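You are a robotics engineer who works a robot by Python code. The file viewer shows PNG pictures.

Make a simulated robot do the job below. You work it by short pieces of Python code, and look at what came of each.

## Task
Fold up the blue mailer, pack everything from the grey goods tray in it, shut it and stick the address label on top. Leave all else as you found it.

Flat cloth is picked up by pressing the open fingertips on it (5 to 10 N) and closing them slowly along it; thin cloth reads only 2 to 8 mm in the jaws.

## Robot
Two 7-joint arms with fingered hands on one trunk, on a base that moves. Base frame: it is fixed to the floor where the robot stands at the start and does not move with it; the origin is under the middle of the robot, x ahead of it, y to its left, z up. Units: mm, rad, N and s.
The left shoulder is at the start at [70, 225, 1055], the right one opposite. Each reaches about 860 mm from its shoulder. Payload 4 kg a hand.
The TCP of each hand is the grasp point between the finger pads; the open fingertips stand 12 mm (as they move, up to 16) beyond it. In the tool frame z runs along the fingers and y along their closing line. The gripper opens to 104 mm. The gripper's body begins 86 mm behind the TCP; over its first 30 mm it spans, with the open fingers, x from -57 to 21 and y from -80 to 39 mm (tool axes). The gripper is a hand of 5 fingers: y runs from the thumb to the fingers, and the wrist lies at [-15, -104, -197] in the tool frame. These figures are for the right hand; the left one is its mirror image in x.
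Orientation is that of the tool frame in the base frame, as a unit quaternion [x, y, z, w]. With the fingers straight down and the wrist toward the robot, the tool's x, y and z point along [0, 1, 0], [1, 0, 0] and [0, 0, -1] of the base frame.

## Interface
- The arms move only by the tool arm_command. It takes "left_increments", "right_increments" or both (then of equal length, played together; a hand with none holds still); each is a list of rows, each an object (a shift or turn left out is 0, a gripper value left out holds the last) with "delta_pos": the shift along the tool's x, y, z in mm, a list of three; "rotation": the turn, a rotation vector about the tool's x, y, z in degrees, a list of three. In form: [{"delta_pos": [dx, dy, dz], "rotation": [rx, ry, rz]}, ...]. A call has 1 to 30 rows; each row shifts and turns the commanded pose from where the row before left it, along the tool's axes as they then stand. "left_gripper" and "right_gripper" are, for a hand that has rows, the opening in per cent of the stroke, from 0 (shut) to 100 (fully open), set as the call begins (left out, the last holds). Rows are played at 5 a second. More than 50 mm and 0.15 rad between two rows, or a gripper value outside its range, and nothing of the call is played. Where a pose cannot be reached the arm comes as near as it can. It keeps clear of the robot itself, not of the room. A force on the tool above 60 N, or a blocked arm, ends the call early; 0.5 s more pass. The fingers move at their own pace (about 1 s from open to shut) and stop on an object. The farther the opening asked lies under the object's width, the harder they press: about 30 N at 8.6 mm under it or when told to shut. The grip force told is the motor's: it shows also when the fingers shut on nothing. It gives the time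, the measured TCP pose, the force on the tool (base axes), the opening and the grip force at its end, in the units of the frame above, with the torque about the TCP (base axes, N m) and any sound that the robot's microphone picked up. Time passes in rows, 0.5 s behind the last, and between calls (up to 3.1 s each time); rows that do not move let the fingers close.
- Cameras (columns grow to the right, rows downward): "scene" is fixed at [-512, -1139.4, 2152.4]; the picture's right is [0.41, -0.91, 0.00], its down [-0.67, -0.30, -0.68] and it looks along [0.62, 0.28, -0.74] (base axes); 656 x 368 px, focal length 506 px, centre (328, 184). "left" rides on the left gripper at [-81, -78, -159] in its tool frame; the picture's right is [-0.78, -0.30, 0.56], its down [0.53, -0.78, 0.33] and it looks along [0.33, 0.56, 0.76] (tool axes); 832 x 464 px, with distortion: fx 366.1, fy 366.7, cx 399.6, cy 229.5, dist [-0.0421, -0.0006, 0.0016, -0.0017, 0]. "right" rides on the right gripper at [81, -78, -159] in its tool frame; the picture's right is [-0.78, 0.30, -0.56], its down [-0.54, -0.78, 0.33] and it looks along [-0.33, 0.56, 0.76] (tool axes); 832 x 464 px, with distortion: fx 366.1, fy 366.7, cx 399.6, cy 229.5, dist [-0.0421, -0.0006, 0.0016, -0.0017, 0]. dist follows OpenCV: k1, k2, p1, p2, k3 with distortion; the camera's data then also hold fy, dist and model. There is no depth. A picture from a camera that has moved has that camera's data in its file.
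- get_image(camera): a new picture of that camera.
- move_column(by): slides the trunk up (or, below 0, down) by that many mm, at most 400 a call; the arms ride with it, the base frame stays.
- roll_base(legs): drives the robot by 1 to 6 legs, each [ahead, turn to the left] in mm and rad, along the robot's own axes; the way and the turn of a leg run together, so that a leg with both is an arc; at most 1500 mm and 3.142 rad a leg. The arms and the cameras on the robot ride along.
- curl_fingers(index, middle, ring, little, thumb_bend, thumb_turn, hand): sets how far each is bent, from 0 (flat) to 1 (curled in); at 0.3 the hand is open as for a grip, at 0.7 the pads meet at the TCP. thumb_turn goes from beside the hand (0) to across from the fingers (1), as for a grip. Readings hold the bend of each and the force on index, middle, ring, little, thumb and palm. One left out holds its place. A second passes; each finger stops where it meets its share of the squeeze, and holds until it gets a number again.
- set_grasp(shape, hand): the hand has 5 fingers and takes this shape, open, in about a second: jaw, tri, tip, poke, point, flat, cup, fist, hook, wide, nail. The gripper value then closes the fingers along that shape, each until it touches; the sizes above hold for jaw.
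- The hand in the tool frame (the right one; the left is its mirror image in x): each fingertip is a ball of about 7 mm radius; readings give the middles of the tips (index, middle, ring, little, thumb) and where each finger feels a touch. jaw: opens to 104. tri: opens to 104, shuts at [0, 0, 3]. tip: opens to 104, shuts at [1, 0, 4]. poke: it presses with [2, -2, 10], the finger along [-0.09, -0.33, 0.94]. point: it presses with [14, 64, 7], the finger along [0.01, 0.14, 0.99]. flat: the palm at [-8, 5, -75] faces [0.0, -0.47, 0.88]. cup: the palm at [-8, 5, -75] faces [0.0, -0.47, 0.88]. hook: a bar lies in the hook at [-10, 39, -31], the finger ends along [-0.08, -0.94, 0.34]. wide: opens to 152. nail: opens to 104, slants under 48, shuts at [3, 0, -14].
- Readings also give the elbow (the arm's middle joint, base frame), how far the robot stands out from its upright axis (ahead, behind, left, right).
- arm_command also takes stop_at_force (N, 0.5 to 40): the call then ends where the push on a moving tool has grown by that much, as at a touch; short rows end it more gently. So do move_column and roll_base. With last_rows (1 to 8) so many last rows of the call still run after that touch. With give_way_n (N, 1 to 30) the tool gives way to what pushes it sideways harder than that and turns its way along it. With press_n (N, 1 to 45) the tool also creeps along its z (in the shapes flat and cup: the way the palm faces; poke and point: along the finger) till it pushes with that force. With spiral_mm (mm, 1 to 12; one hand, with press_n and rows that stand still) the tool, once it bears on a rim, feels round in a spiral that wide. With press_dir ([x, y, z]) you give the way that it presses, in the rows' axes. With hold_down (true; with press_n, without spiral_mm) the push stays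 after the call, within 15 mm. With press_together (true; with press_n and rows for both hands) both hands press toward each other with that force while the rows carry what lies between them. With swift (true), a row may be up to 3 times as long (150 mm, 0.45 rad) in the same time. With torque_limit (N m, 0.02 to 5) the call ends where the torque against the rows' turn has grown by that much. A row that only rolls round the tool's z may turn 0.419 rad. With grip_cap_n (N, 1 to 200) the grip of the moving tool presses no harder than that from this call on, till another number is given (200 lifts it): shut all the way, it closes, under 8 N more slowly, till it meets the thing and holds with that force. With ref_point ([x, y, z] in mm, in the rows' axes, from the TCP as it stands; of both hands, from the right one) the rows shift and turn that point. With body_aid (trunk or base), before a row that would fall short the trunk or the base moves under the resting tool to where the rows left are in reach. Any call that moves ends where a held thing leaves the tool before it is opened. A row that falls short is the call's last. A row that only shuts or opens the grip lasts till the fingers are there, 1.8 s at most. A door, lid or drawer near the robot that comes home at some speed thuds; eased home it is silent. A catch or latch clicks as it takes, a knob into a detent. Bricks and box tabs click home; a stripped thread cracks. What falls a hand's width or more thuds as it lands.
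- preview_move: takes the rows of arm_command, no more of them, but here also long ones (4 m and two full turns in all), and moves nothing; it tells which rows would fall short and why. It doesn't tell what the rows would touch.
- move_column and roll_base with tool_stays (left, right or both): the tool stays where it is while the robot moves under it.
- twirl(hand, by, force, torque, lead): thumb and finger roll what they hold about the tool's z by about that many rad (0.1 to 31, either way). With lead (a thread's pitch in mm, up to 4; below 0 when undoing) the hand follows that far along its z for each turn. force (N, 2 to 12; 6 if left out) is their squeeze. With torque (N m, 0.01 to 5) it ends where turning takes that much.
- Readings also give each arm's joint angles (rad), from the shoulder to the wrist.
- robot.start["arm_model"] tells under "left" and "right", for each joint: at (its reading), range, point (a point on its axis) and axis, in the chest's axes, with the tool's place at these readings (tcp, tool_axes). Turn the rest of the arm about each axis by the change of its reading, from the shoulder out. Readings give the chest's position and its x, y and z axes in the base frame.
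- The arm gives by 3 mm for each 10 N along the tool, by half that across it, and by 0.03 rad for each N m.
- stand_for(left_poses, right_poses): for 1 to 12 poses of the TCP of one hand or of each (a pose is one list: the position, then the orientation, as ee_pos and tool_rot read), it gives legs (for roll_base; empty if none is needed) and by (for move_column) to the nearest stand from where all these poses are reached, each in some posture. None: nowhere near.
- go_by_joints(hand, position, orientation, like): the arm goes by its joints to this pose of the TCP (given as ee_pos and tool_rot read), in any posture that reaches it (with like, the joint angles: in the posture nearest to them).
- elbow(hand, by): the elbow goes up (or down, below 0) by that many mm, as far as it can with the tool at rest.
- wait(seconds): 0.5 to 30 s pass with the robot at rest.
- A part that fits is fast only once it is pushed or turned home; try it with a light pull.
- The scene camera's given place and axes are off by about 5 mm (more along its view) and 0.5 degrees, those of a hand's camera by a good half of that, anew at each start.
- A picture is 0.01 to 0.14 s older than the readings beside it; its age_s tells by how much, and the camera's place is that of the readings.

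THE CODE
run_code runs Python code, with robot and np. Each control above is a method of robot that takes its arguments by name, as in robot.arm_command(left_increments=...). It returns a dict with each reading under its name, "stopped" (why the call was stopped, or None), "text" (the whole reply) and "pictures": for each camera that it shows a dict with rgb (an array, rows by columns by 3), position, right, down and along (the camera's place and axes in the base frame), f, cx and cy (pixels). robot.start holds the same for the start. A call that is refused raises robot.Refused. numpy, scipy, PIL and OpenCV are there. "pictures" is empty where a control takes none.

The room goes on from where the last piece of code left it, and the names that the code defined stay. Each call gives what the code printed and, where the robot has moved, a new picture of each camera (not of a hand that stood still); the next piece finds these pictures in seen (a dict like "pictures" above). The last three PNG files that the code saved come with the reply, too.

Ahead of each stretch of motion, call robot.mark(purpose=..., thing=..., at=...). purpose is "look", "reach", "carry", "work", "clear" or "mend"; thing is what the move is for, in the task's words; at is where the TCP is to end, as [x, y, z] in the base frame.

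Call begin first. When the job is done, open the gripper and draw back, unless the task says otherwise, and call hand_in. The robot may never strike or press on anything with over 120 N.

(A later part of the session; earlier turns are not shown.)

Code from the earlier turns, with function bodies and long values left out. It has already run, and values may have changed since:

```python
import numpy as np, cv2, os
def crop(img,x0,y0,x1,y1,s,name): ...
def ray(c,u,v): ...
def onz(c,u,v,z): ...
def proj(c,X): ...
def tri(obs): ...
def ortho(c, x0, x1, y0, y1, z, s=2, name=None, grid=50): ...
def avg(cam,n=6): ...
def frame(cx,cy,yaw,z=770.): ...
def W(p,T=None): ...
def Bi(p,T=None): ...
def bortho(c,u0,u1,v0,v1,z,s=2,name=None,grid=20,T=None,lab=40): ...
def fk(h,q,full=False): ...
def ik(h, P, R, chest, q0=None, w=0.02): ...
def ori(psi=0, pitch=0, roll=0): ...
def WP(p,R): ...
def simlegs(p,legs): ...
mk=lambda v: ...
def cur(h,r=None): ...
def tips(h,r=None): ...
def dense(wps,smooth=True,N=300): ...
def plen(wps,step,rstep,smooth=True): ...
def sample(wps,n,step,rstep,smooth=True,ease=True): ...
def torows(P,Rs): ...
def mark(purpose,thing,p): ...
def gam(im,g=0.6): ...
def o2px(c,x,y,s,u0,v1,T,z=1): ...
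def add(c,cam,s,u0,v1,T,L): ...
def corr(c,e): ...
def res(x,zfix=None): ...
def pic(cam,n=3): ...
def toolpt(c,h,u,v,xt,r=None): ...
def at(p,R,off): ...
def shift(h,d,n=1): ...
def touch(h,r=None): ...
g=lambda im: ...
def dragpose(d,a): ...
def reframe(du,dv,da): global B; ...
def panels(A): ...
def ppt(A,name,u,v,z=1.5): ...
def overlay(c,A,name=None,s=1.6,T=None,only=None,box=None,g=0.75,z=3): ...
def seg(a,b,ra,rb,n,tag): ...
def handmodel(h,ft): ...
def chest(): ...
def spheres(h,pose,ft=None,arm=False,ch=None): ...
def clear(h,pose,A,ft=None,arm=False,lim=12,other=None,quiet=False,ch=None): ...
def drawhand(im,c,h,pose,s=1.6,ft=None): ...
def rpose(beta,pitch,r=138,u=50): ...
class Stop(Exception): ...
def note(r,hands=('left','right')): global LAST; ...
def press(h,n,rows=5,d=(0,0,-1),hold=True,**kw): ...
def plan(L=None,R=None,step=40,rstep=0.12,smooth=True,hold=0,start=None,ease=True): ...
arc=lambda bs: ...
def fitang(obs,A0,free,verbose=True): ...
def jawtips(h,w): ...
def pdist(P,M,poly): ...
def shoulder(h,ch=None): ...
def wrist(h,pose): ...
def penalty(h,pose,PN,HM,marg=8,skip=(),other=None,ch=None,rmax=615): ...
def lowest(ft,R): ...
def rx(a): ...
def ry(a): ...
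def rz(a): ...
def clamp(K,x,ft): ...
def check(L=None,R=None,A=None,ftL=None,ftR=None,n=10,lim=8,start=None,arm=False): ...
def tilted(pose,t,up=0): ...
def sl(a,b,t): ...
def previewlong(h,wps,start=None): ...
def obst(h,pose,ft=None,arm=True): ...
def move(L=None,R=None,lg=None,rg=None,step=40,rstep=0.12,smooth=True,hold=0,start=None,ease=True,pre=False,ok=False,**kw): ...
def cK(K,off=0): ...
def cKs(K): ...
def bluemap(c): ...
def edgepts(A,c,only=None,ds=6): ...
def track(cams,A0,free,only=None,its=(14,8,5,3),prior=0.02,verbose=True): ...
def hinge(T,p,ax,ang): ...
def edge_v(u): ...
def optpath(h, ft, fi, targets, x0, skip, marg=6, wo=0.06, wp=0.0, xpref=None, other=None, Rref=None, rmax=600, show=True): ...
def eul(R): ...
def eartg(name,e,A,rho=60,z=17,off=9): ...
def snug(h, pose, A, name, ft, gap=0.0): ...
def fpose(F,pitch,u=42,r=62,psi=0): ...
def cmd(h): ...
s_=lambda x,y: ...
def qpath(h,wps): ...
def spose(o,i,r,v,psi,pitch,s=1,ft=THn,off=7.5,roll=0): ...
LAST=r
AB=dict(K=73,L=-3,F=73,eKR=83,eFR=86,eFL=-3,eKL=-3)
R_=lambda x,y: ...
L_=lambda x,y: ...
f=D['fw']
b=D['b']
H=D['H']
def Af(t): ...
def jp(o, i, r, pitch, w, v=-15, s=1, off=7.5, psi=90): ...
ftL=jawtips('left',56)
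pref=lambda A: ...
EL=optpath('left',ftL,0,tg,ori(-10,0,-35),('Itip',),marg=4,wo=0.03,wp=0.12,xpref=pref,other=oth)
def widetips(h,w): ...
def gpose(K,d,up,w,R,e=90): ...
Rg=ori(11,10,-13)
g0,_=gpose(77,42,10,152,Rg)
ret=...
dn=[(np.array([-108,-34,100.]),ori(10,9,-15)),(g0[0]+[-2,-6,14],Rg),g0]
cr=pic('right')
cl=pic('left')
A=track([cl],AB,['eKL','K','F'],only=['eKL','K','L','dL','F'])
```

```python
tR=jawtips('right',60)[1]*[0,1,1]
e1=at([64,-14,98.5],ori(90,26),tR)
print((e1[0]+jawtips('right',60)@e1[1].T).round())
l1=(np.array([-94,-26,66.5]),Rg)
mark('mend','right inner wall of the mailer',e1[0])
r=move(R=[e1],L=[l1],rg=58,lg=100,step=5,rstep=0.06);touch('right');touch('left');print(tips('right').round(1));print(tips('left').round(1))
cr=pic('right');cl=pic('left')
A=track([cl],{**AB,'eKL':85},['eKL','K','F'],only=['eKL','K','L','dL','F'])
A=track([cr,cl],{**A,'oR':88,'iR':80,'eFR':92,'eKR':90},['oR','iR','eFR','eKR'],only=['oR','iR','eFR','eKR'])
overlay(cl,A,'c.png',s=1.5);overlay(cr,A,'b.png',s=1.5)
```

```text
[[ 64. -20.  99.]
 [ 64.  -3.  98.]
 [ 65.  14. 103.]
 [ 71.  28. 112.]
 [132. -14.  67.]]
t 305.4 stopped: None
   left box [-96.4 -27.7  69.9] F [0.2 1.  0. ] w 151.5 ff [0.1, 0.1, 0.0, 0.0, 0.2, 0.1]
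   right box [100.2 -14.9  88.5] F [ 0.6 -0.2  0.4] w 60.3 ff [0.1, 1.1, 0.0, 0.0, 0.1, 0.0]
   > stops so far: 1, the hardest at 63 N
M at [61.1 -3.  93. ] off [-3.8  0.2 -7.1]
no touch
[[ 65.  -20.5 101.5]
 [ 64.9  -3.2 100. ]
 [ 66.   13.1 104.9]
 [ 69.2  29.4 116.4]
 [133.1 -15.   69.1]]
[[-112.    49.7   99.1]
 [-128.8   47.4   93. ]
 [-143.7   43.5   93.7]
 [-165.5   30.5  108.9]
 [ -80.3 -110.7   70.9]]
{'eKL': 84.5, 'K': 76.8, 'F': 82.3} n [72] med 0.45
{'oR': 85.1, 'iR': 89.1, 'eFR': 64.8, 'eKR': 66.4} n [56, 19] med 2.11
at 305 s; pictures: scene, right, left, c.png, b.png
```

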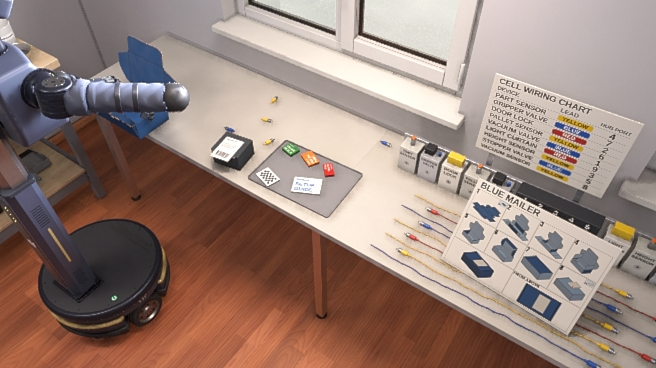

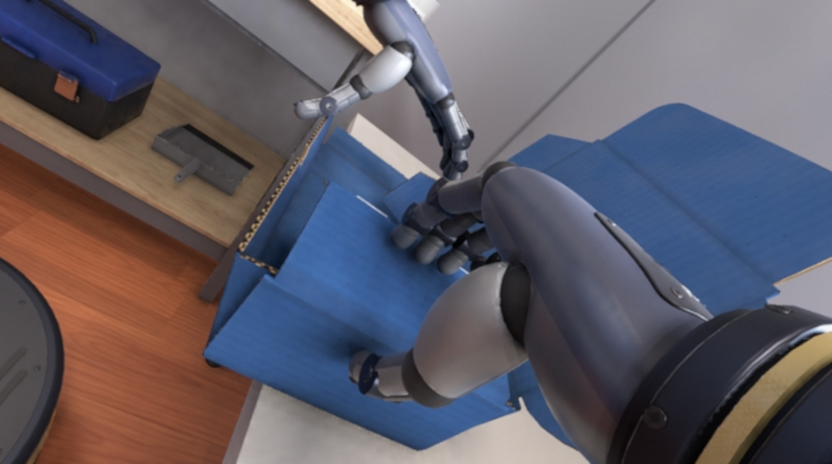

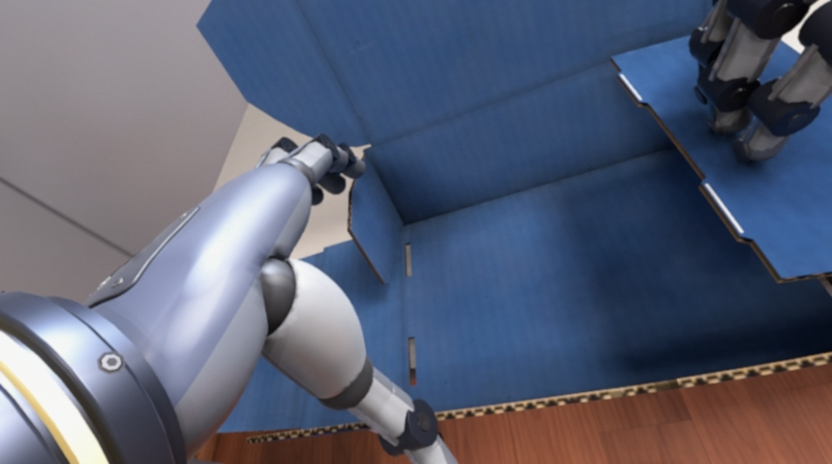

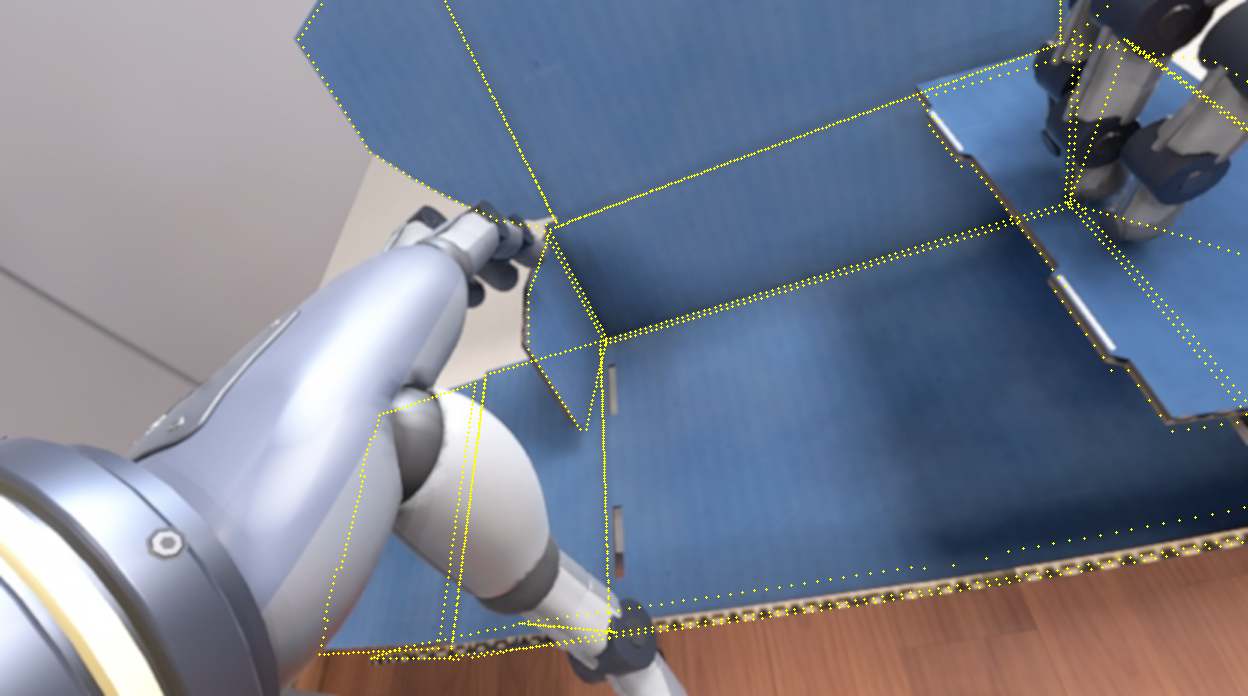

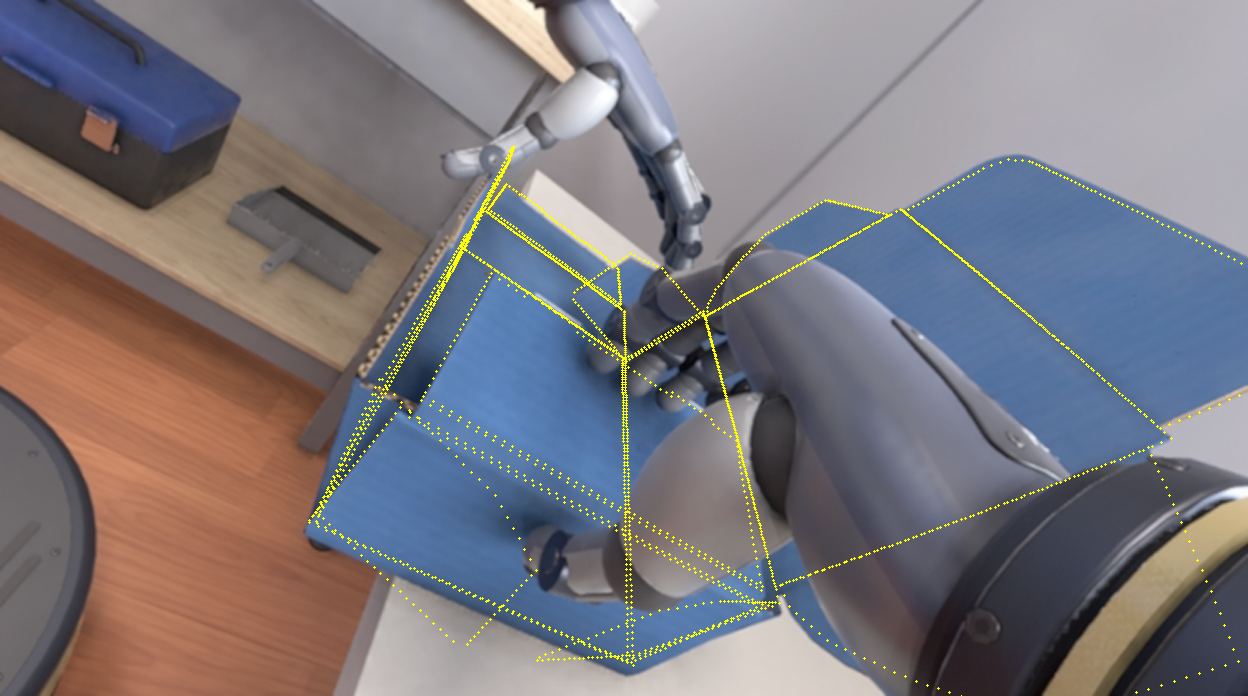

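```python
ftw=np.array(LAST['left_fingertips']);Rg=ori(11,4,-9)
def mp(K,d,up,du=-1):
    return at(ppt({'K':K,'eKL':85},'eKL',-(f+d),b+H-2-3.5*d/48.5)+[du,0,7+up],Rg,ftw[1])
m0=mp(77,40,0);m1=mp(83,40,-1);m2=mp(90,41.5,-1)
for m in (m0,m1,m2): print(m[0].round(1),(m[0]+ftw@m[1].T)[[0,1,4]].round().tolist())
mark('work','back wall of the mailer',m2[0])
r=move(L=[m0],step=6,rstep=0.05,grip_cap_n=6);touch('left')
r=move(L=[m1,m2],step=4,hold=2,press_n=6,press_dir=[float(x) for x in Rg.T@[0,0,-1]]);touch('left');print(tips('left').round(1))
cr=pic('right');cl=pic('left')
A=track([cl],{**AB,'eKL':85,'K':88},['eKL','K'],only=['eKL','K','L','dL'])
overlay(cl,{**A,'oR':86,'iR':85},'c.png',s=1.5);overlay(cr,{**A,'oR':86,'iR':85},'b.png',s=1.5)
```

```text
[-91.3 -24.4  70.1] [[-104.0, 56.0, 92.0], [-121.0, 54.0, 87.0], [-77.0, -107.0, 79.0]]
[-91.3 -32.4  66.3] [[-104.0, 48.0, 88.0], [-121.0, 45.0, 83.0], [-77.0, -115.0, 75.0]]
[-91.4 -42.9  61.9] [[-104.0, 37.0, 84.0], [-121.0, 35.0, 79.0], [-77.0, -126.0, 71.0]]
t 306.5 stopped: None
   left box [-90.4 -24.3  71. ] F [-0.1 -0.6 -0.1] w 151.9 ff [0.0, 0.3, 0.0, 0.0, 0.0, 0.1]
   right box [100.3 -14.7  88.8] F [-0.5 -0.7  1.4] w 60.6 ff [0.1, 0.9, 0.0, 0.1, 0.0, 0.1]
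   > stops so far: 1, the hardest at 63 N
M at [-124.    55.5   80.8] off [-4.2  1.2 -7.5]
t 308.6 stopped: None
   left box [-91.5 -43.2  62.1] F [-0.4 -1.5  5.6] w 151.9 ff [0.0, 5.6, 0.0, 0.0, 0.1, 0.1]
   right box [100.3 -15.3  88.9] F [ 0.5 -0.4  2.5] w 60.5 ff [0.1, 1.1, 0.0, 0.0, 0.1, 0.1]
   > stops so far: 1, the hardest at 63 N
M at [-124.1   39.    73.3] off [-5.   4.4 -7. ]
[[-104.    36.8   84.9]
 [-119.1   34.6   80.3]
 [-136.    30.9   81.8]
 [-157.2   19.9   99.3]
 [ -76.8 -126.3   71.2]]
{'eKL': 84.9, 'K': 92.4} n [56] med 0.52
at 309 s; pictures: scene, left, c.png, b.png
```

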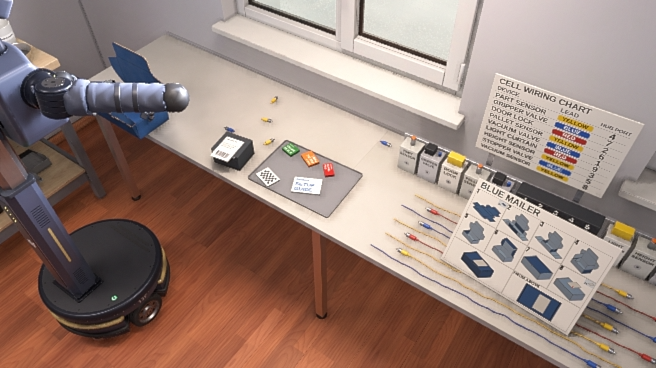

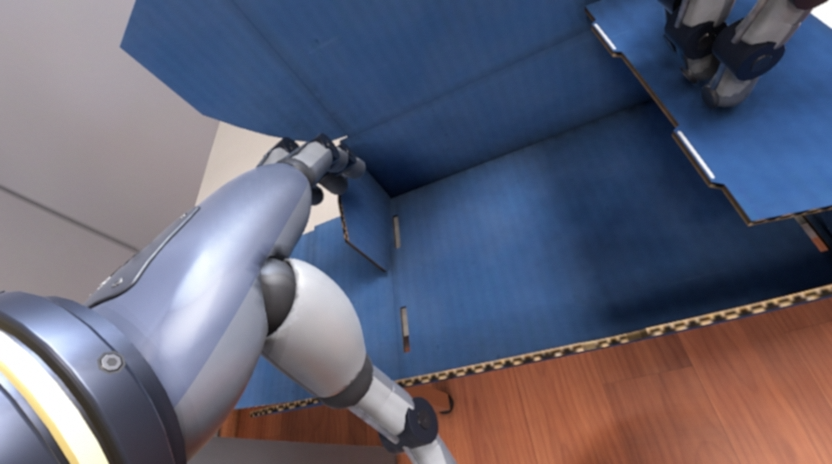

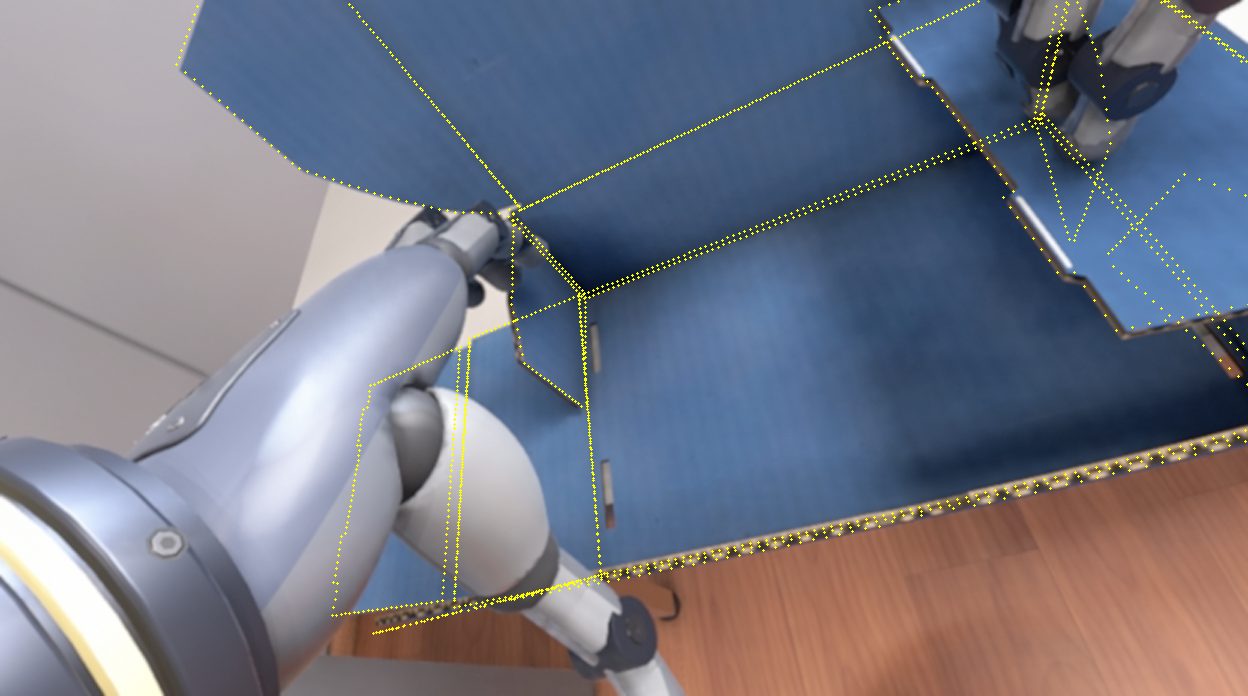

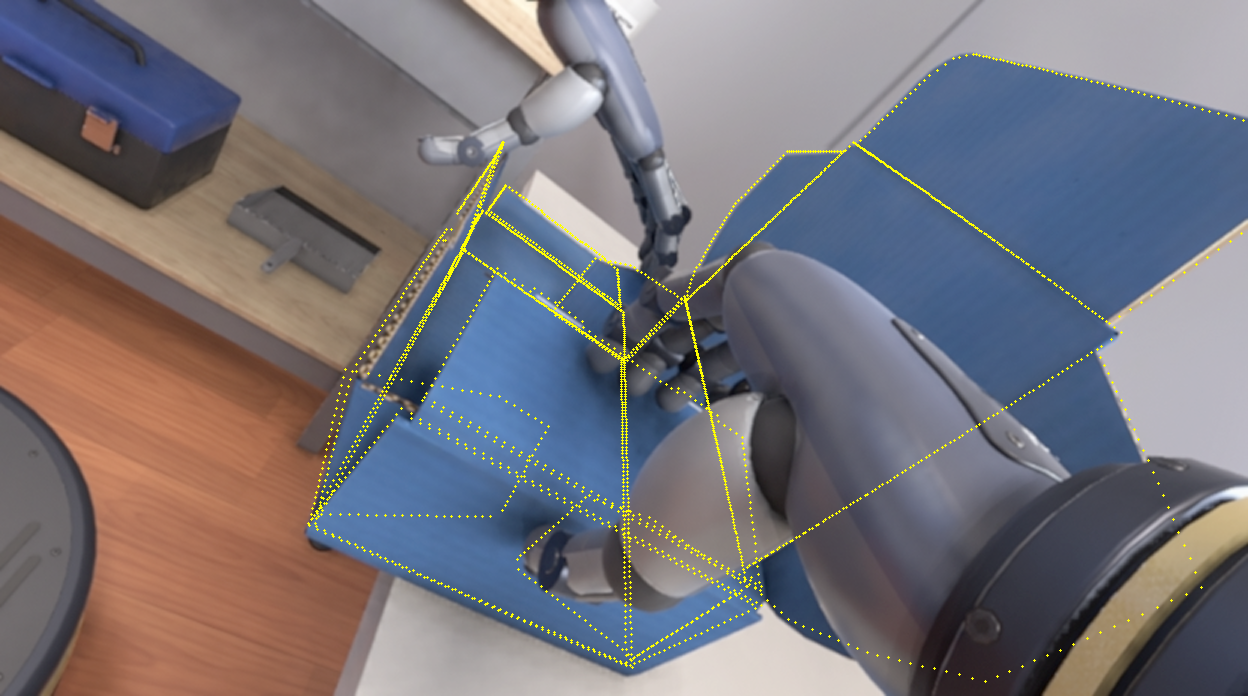

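```python
mark('work','front wall of the mailer',cur('left')[0])
r=note(robot.curl_fingers(thumb_bend=0.435,hand='left'));touch('left');print(tips('left').round(1),LAST['left_bend'])
cr=pic('right');cl=pic('left')
A=track([cl,cr],{**AB,'eKL':85,'K':91,'F':89,'oR':86,'iR':85,'eFR':90,'eKR':90},['eKL','K','F'],only=['eKL','K','L','dL','F'])
overlay(cl,A,'c.png',s=1.5);overlay(cr,A,'b.png',s=1.5)
```

```text
t 309.9 stopped: None
   left box [-92.4 -43.5  62.9] F [-0.1 -2.1  4.3] w 140.0 ff [0.0, 4.6, 0.0, 0.0, 0.0, 0.1]
   right box [100.3 -15.3  88.9] F [ 0.4 -0.7  1.5] w 61.0 ff [0.1, 1.0, 0.1, 0.1, 0.0, 0.0]
   > stops so far: 1, the hardest at 63 N
M at [-127.3   39.4   74.6] off [-5.4  4.9 -7.4]
[[-105.1   36.6   85.5]
 [-121.9   34.5   82. ]
 [-137.2   30.5   82.4]
 [-158.3   19.6   99.9]
 [ -84.7 -115.2   60.9]] [0.14, 0.15, 0.13, 0.0, 0.16, 1.0]
{'eKL': 82.2, 'K': 92.0, 'F': 81.6} n [81, 91] med 0.92
at 310 s; pictures: scene, left, c.png, b.png
```

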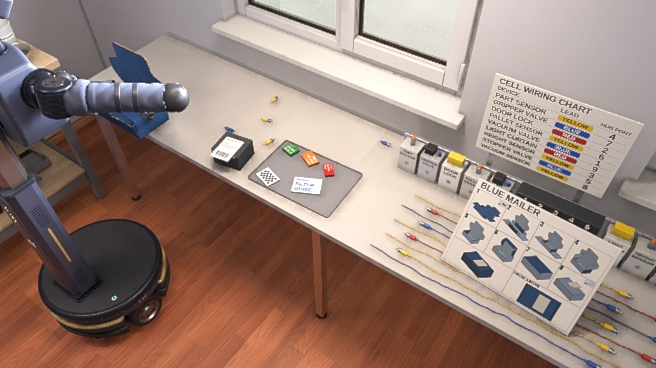

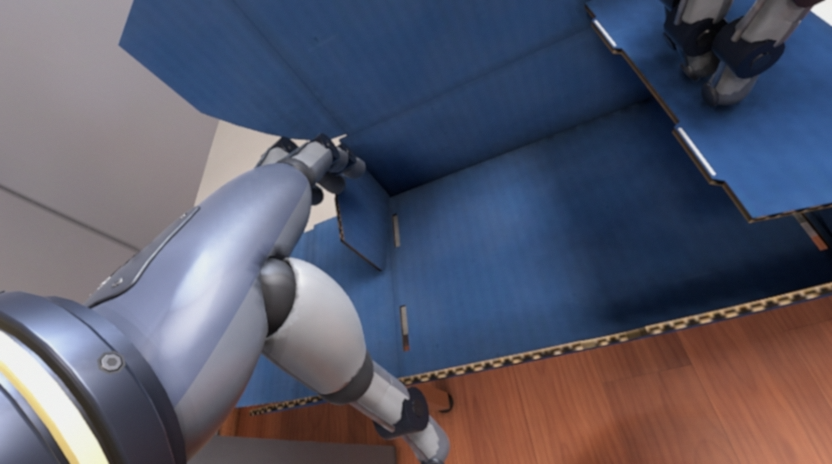

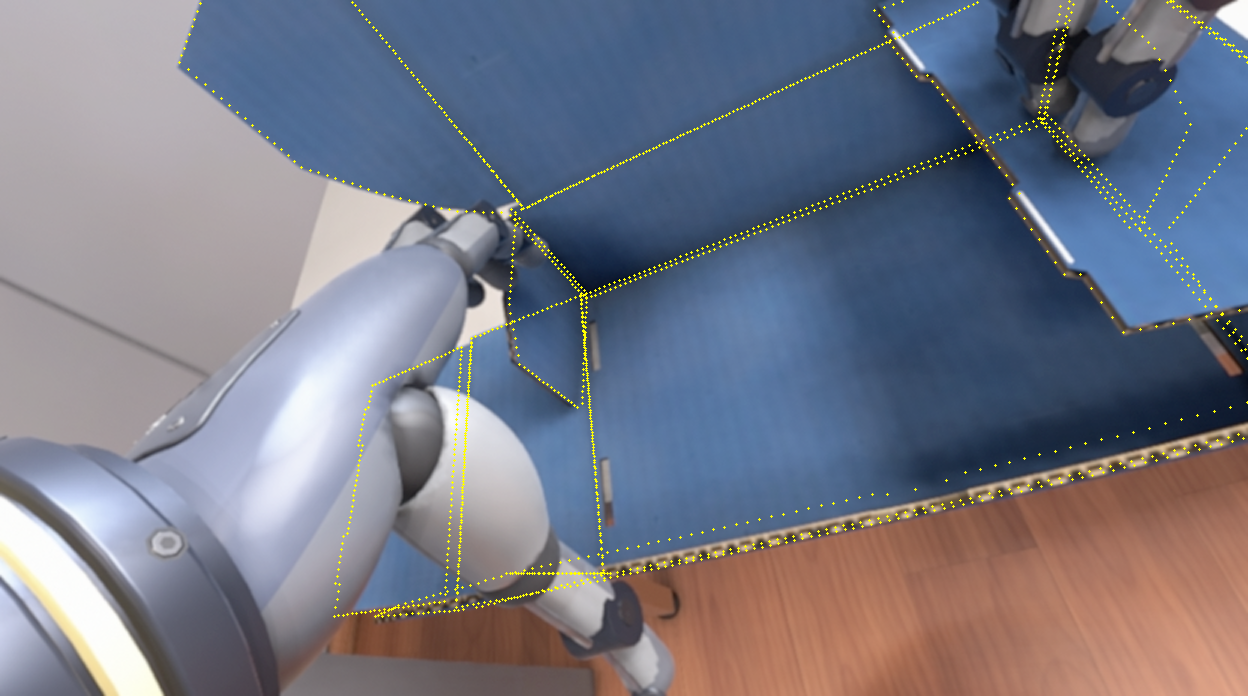

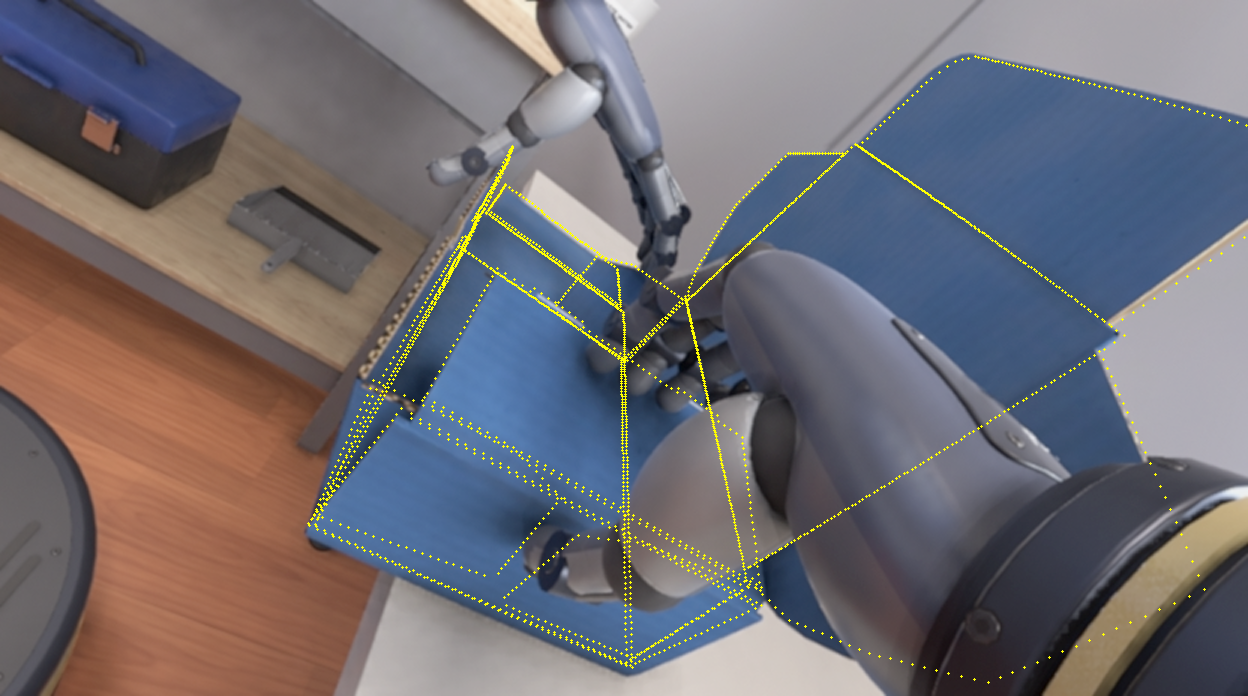

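```python
r=note(robot.wait(seconds=2));touch('left');print(tips('left').round(1),LAST['left_bend'])
cr=pic('right');cl=pic('left')
A=track([cl,cr],{**A,'F':88},['eKL','K','F'],only=['eKL','K','L','dL','F'])
overlay(cl,A,'c.png',s=1.5);overlay(cr,A,'b.png',s=1.5)
```

```text
t 311.9 stopped: None
   left box [-90.3 -41.8  62.1] F [-0.7 -1.7  3. ] w 133.9 ff [0.1, 3.1, 0.0, 0.0, 0.1, 0.0]
   right box [100.2 -15.2  89. ] F [-0.2  1.   1.3] w 60.5 ff [0.0, 1.0, 0.1, 0.0, 0.0, 0.0]
   > stops so far: 1, the hardest at 63 N
M at [-125.4   41.1   74.4] off [-4.9  4.1 -7.3]
[[-103.1   38.3   84.4]
 [-120.5   37.    81.8]
 [-135.1   32.3   81.2]
 [-156.3   21.4   98.7]
 [ -95.3 -107.9   57.4]] [0.14, 0.15, 0.13, 0.0, 0.23, 1.0]
{'eKL': 81.8, 'K': 91.8, 'F': 83.9} n [118, 97] med 1.46
at 312 s; pictures: scene, left, c.png, b.png
```

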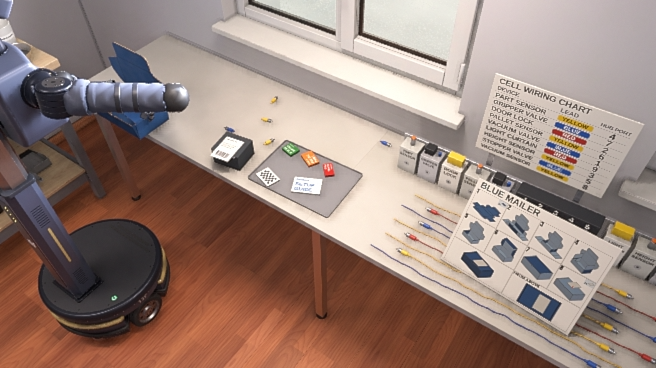

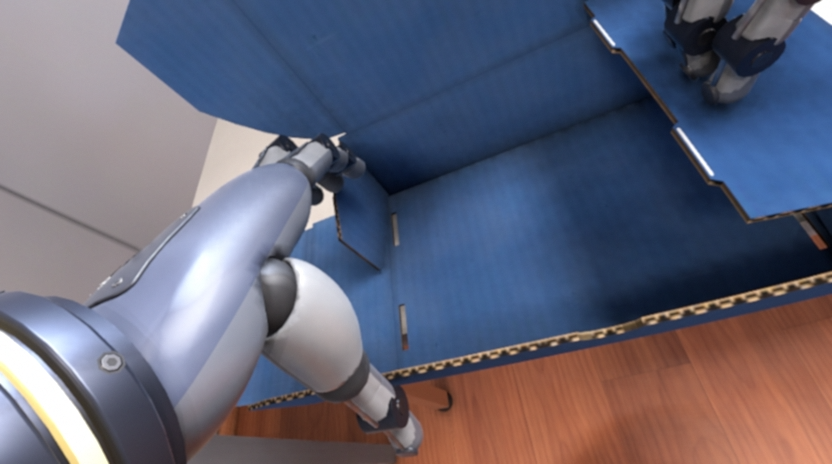

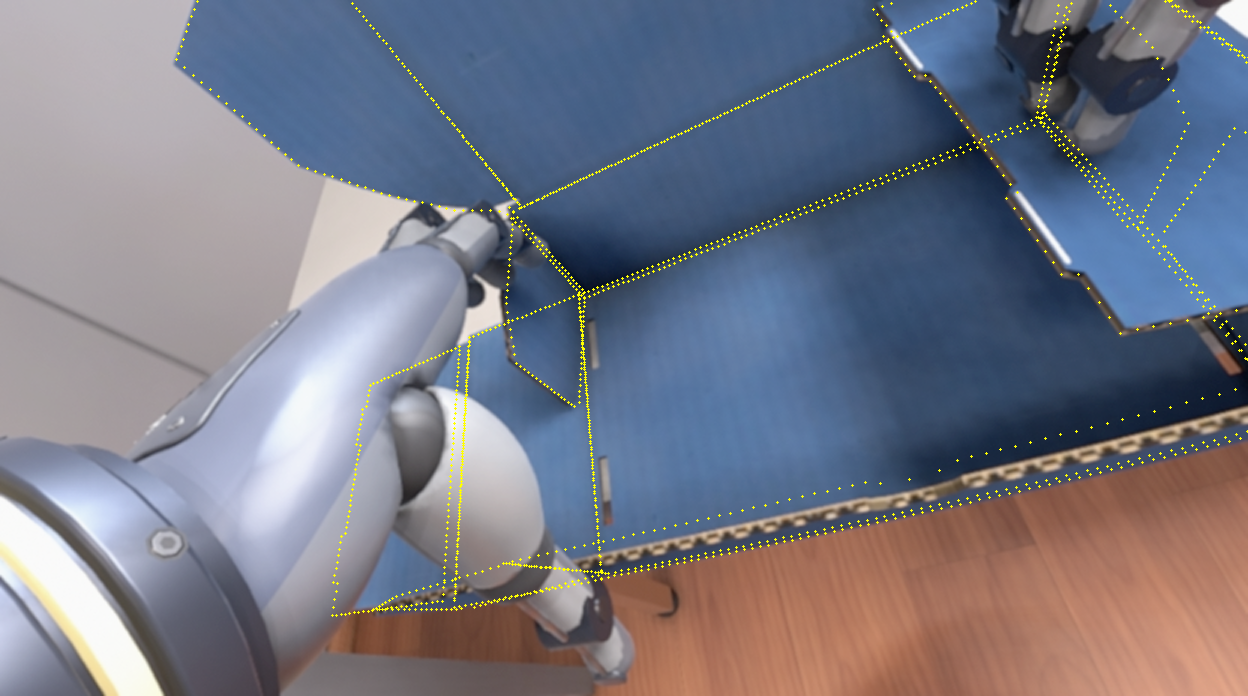

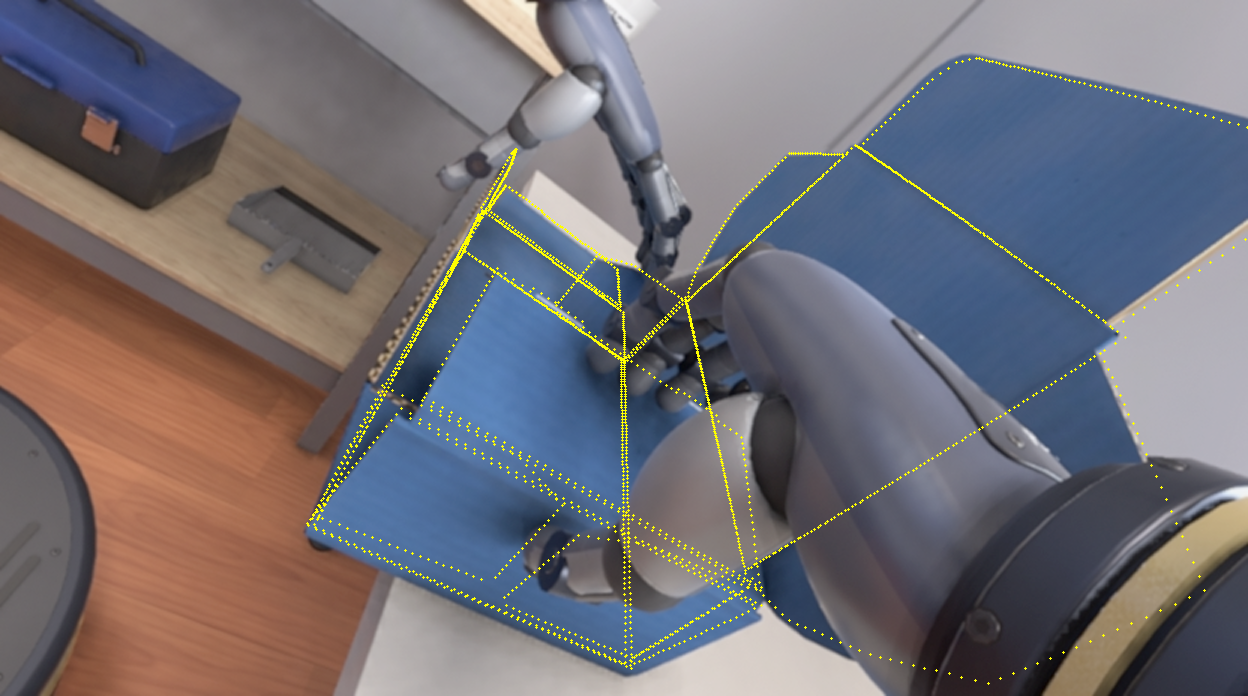

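```python
r=note(robot.curl_fingers(thumb_bend=0.35,hand='left'));print(LAST['left_bend'])
r=note(robot.wait(seconds=1));touch('left');print(tips('left').round(1),LAST['left_bend'])
cr=pic('right');cl=pic('left')
A=track([cl,cr],{**A,'F':88},['eKL','K','F'],only=['eKL','K','L','dL','F'])
overlay(cl,A,'c.png',s=1.5);overlay(cr,A,'b.png',s=1.5)
```

```text
t 312.8 stopped: None
   left box [-90.4 -42.   62.1] F [-0.3 -0.9  3.3] w 130.3 ff [0.0, 3.0, 0.0, 0.0, 0.3, 0.0]
   right box [100.3 -15.2  89. ] F [ 0.2 -0.1  0.7] w 60.6 ff [0.1, 1.0, 0.0, 0.0, 0.0, 0.0]
   > stops so far: 1, the hardest at 63 N
[0.14, 0.15, 0.13, 0.0, 0.24, 1.0]
t 313.8 stopped: None
   left box [-90.5 -41.9  62. ] F [ 0.  -1.7  3.4] w 130.4 ff [0.0, 3.2, 0.1, 0.1, 0.1, 0.1]
   right box [100.4 -15.2  88.9] F [0.5 1.2 0.5] w 60.6 ff [0.0, 0.9, 0.1, 0.0, 0.1, 0.0]
   > stops so far: 1, the hardest at 63 N
M at [-124.9   41.9   74.2] off [-3.7  4.4 -6.8]
[[-103.2   38.3   84.3]
 [-121.2   37.6   81.1]
 [-135.3   32.3   81.1]
 [-156.5   21.4   98.6]
 [ -93.4 -104.1   56.3]] [0.14, 0.14, 0.13, 0.0, 0.28, 1.0]
{'eKL': 80.8, 'K': 91.5, 'F': 84.8} n [100, 133] med 0.95
at 314 s; pictures: scene, left, c.png, b.png
```

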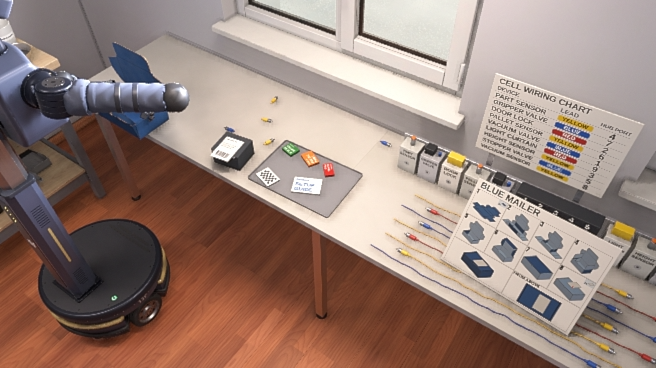

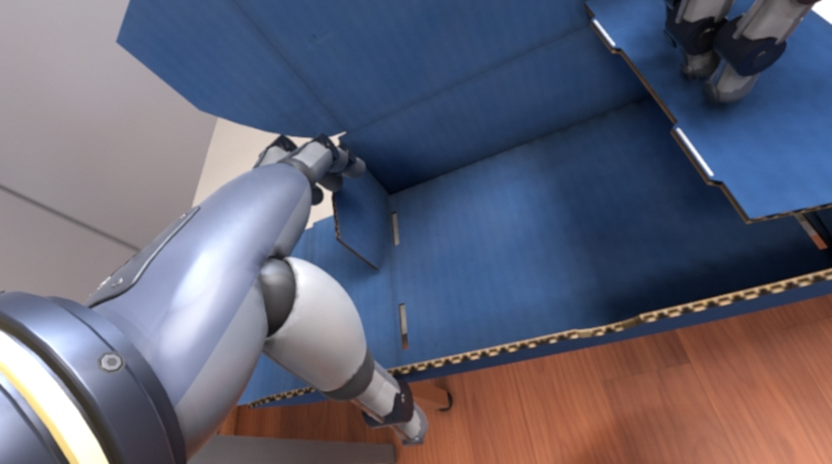

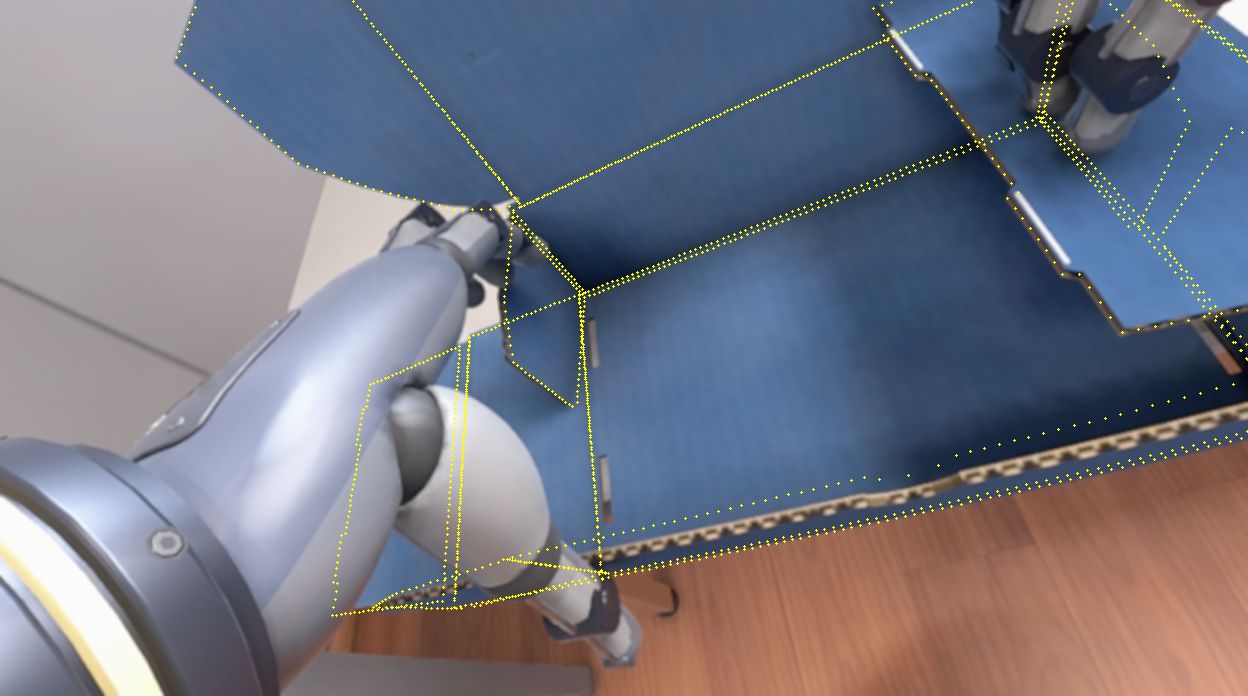

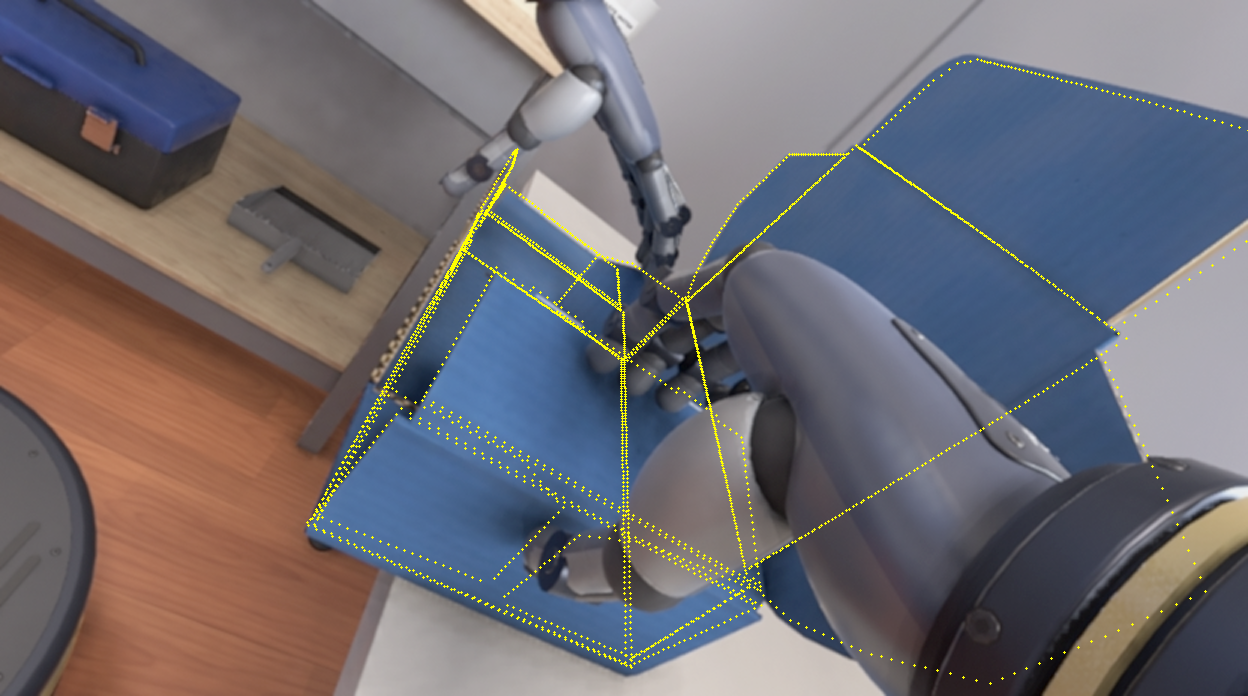

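```python
from scipy.optimize import brentq
AB.update(F=85,K=91,eKL=82,eFR=89,eKR=89,oR=86,iR=85)
def jfit(o,i,pitch,w,tu,s=1,v=-15):
    h='right' if s>0 else 'left'
    g=lambda r_:s*(lambda ps:(ps[0]+ps[1]@jawtips(h,w)[4])[0])(jp(o,i,r_,pitch,w,s=s,v=v))-tu
    r_=brentq(g,20,90);return jp(o,i,r_,pitch,w,s=s,v=v),r_
wp=[]
for o,i,p,tu in[(88,97,26,131.5),(88,110,20,131),(88,123,11,131),(88,134,3,133)]:
    ps,r_=jfit(o,i,p,60,tu);wp.append(ps);print(round(r_),(ps[0]+jawtips('right',60)@ps[1].T)[[1,4]].round().tolist(),end=' ')
    clear('right',ps,{**AB,'oR':o,'iR':i},jawtips('right',60),lim=6,other=spheres('left',cur('left'),None))
mark('work','right inner wall of the mailer',wp[-1][0])
r=move(R=wp,step=8,rstep=0.06,stop_at_force=16,ok=True);touch('right');print(tips('right').round(1))
cr=pic('right');cl=pic('left')
A={**AB,'oR':88,'iR':134}
overlay(cl,A,'c.png',s=1.5);overlay(cr,A,'b.png',s=1.5)
```

```text
53 [[64.0, -4.0, 87.0], [131.0, -15.0, 55.0]] right [ 99. -15.  75.] Mtip/iR:1 Itip/iR:1 Ttip/oR:2 Rtip/iR:5 Ttip/eFR:5
56 [[60.0, -4.0, 73.0], [131.0, -15.0, 49.0]] right [ 96. -15.  65.] Mtip/iR:0 Itip/iR:1 Ttip/oR:1 Ttip/eFR:4 Rtip/iR:4
63 [[57.0, -4.0, 57.0], [131.0, -15.0, 44.0]] right [ 94. -15.  54.] Mtip/iR:1 Itip/iR:1 Ttip/oR:2 Rtip/iR:4 Ttip/eFR:4
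69 [[58.0, -4.0, 41.0], [133.0, -15.0, 38.0]] right [ 95. -15.  43.] Mtip/iR:0 Itip/iR:1 Ttip/oR:4 Rtip/iR:4
t 316.3 stopped: None
   left box [-90.8 -41.8  61.6] F [-0.1 -0.5  2.3] w 130.4 ff [0.0, 2.4, 0.0, 0.0, 0.1, 0.0]
   right box [ 95.9 -15.6  42.3] F [-0.4 -0.2  1.3] w 60.6 ff [0.4, 0.8, 0.0, 0.0, 0.0, 0.1]
   > stops so far: 1, the hardest at 63 N
I at [ 62.1 -21.7  36.6] off [ 3.7 -0.5 -3.9]
M at [63.  -4.1 36.1] off [ 3.9  1.  -3.8]
[[ 58.4 -21.2  40.5]
 [ 59.1  -5.1  39.9]
 [ 57.9  12.3  44.5]
 [ 56.4  28.5  56.5]
 [133.8 -15.4  37.2]]
at 317 s; pictures: scene, right, c.png, b.png
```

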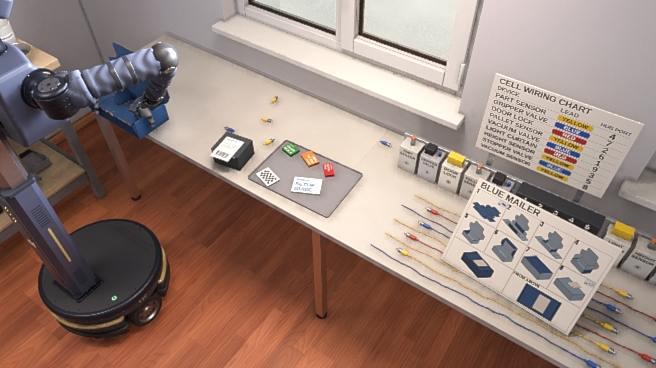

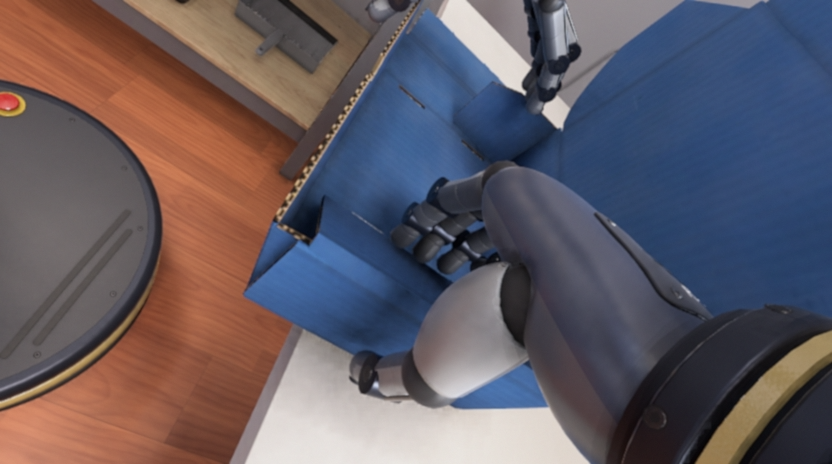

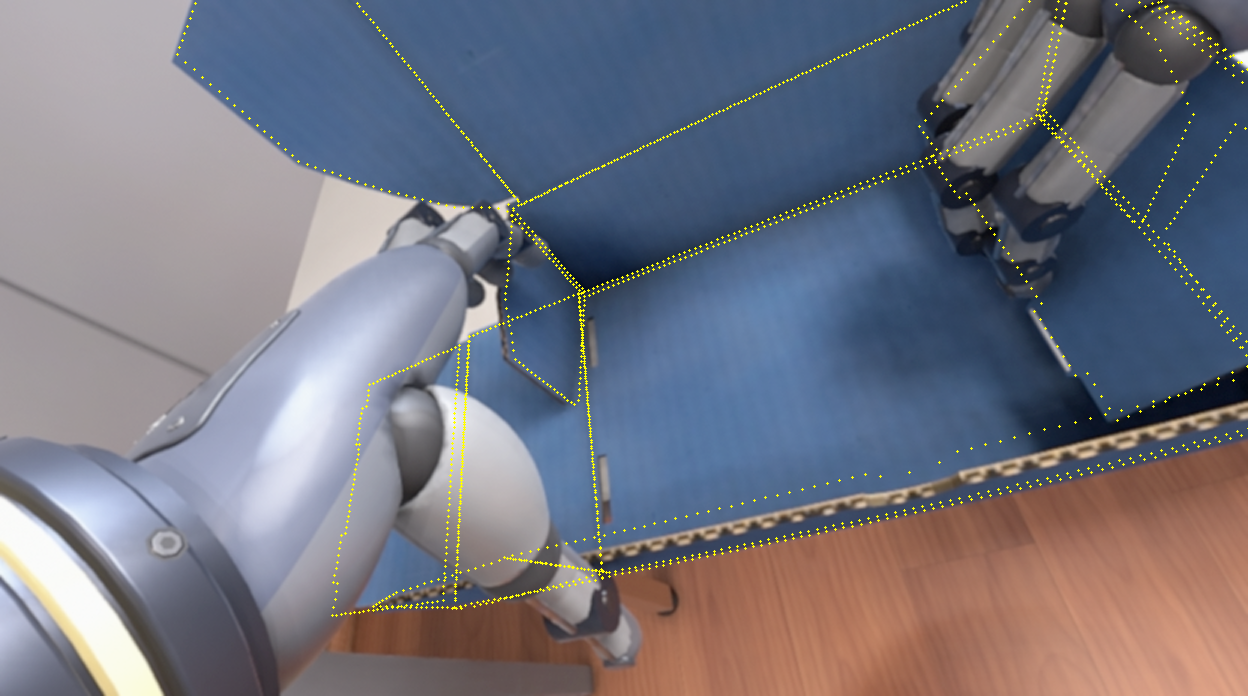

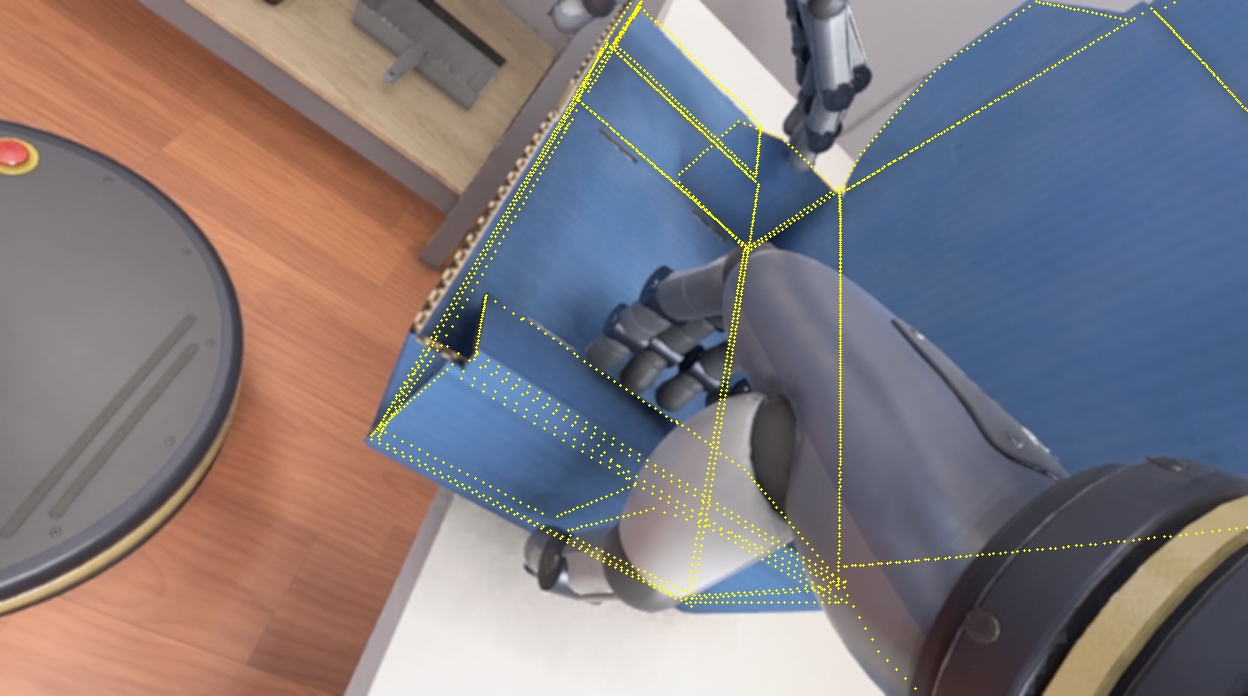

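```python
mark('work','right inner wall of the mailer',[116.5,-15,34])
r=move(R=[(np.array([108,-15,38.]),ori(90,1.5))],rg=33,step=20)
r=move(R=[(np.array([116.5,-15,35.]),ori(90,0))],rg=0,step=20,hold=2,grip_cap_n=20);touch('right');print(tips('right').round(1))
cr=pic('right');cl=pic('left')
A={**AB,'oR':90,'iR':180}
overlay(cl,A,'c.png',s=1.5);overlay(cr,A,'b.png',s=1.5)
```

```text
t 317.2 stopped: None
   left box [-90.2 -44.   60.1] F [ 0.9 -0.3  2.8] w 130.4 ff [0.0, 2.7, 0.1, 0.0, 0.0, 0.1]
   right box [109.4 -13.4  38.7] F [-1.9 -0.4  0.6] w 49.9 ff [0.8, 0.3, 0.5, 0.0, 0.3, 0.1]
   > stops so far: 1, the hardest at 63 N
t 318.6 stopped: None
   left box [-90.6 -44.1  60. ] F [ 0.3 -0.9  1.5] w 130.4 ff [0.0, 2.1, 0.1, 0.1, 0.1, 0.0]
   right box [114.6 -16.1  37. ] F [-1.9  1.9  3.1] w 35.7 ff [5.6, 3.2, 0.2, 0.1, 8.6, 0.1]
   > stops so far: 1, the hardest at 63 N
I at [ 92.7 -21.3  31. ] off [ 4.6  0.9 -2.1]
M at [92.7 -3.9 30.3] off [ 5.7  1.  -2.8]
T at [128.7 -16.9  34.9] off [-5.4 -1.2 -0.3]
[[ 88.1 -22.2  33.1]
 [ 86.9  -4.9  33.1]
 [ 89.4  11.2  36.1]
 [ 91.5  26.7  49.2]
 [134.1 -15.7  35.3]]
at 319 s; pictures: scene, right, c.png, b.png
```

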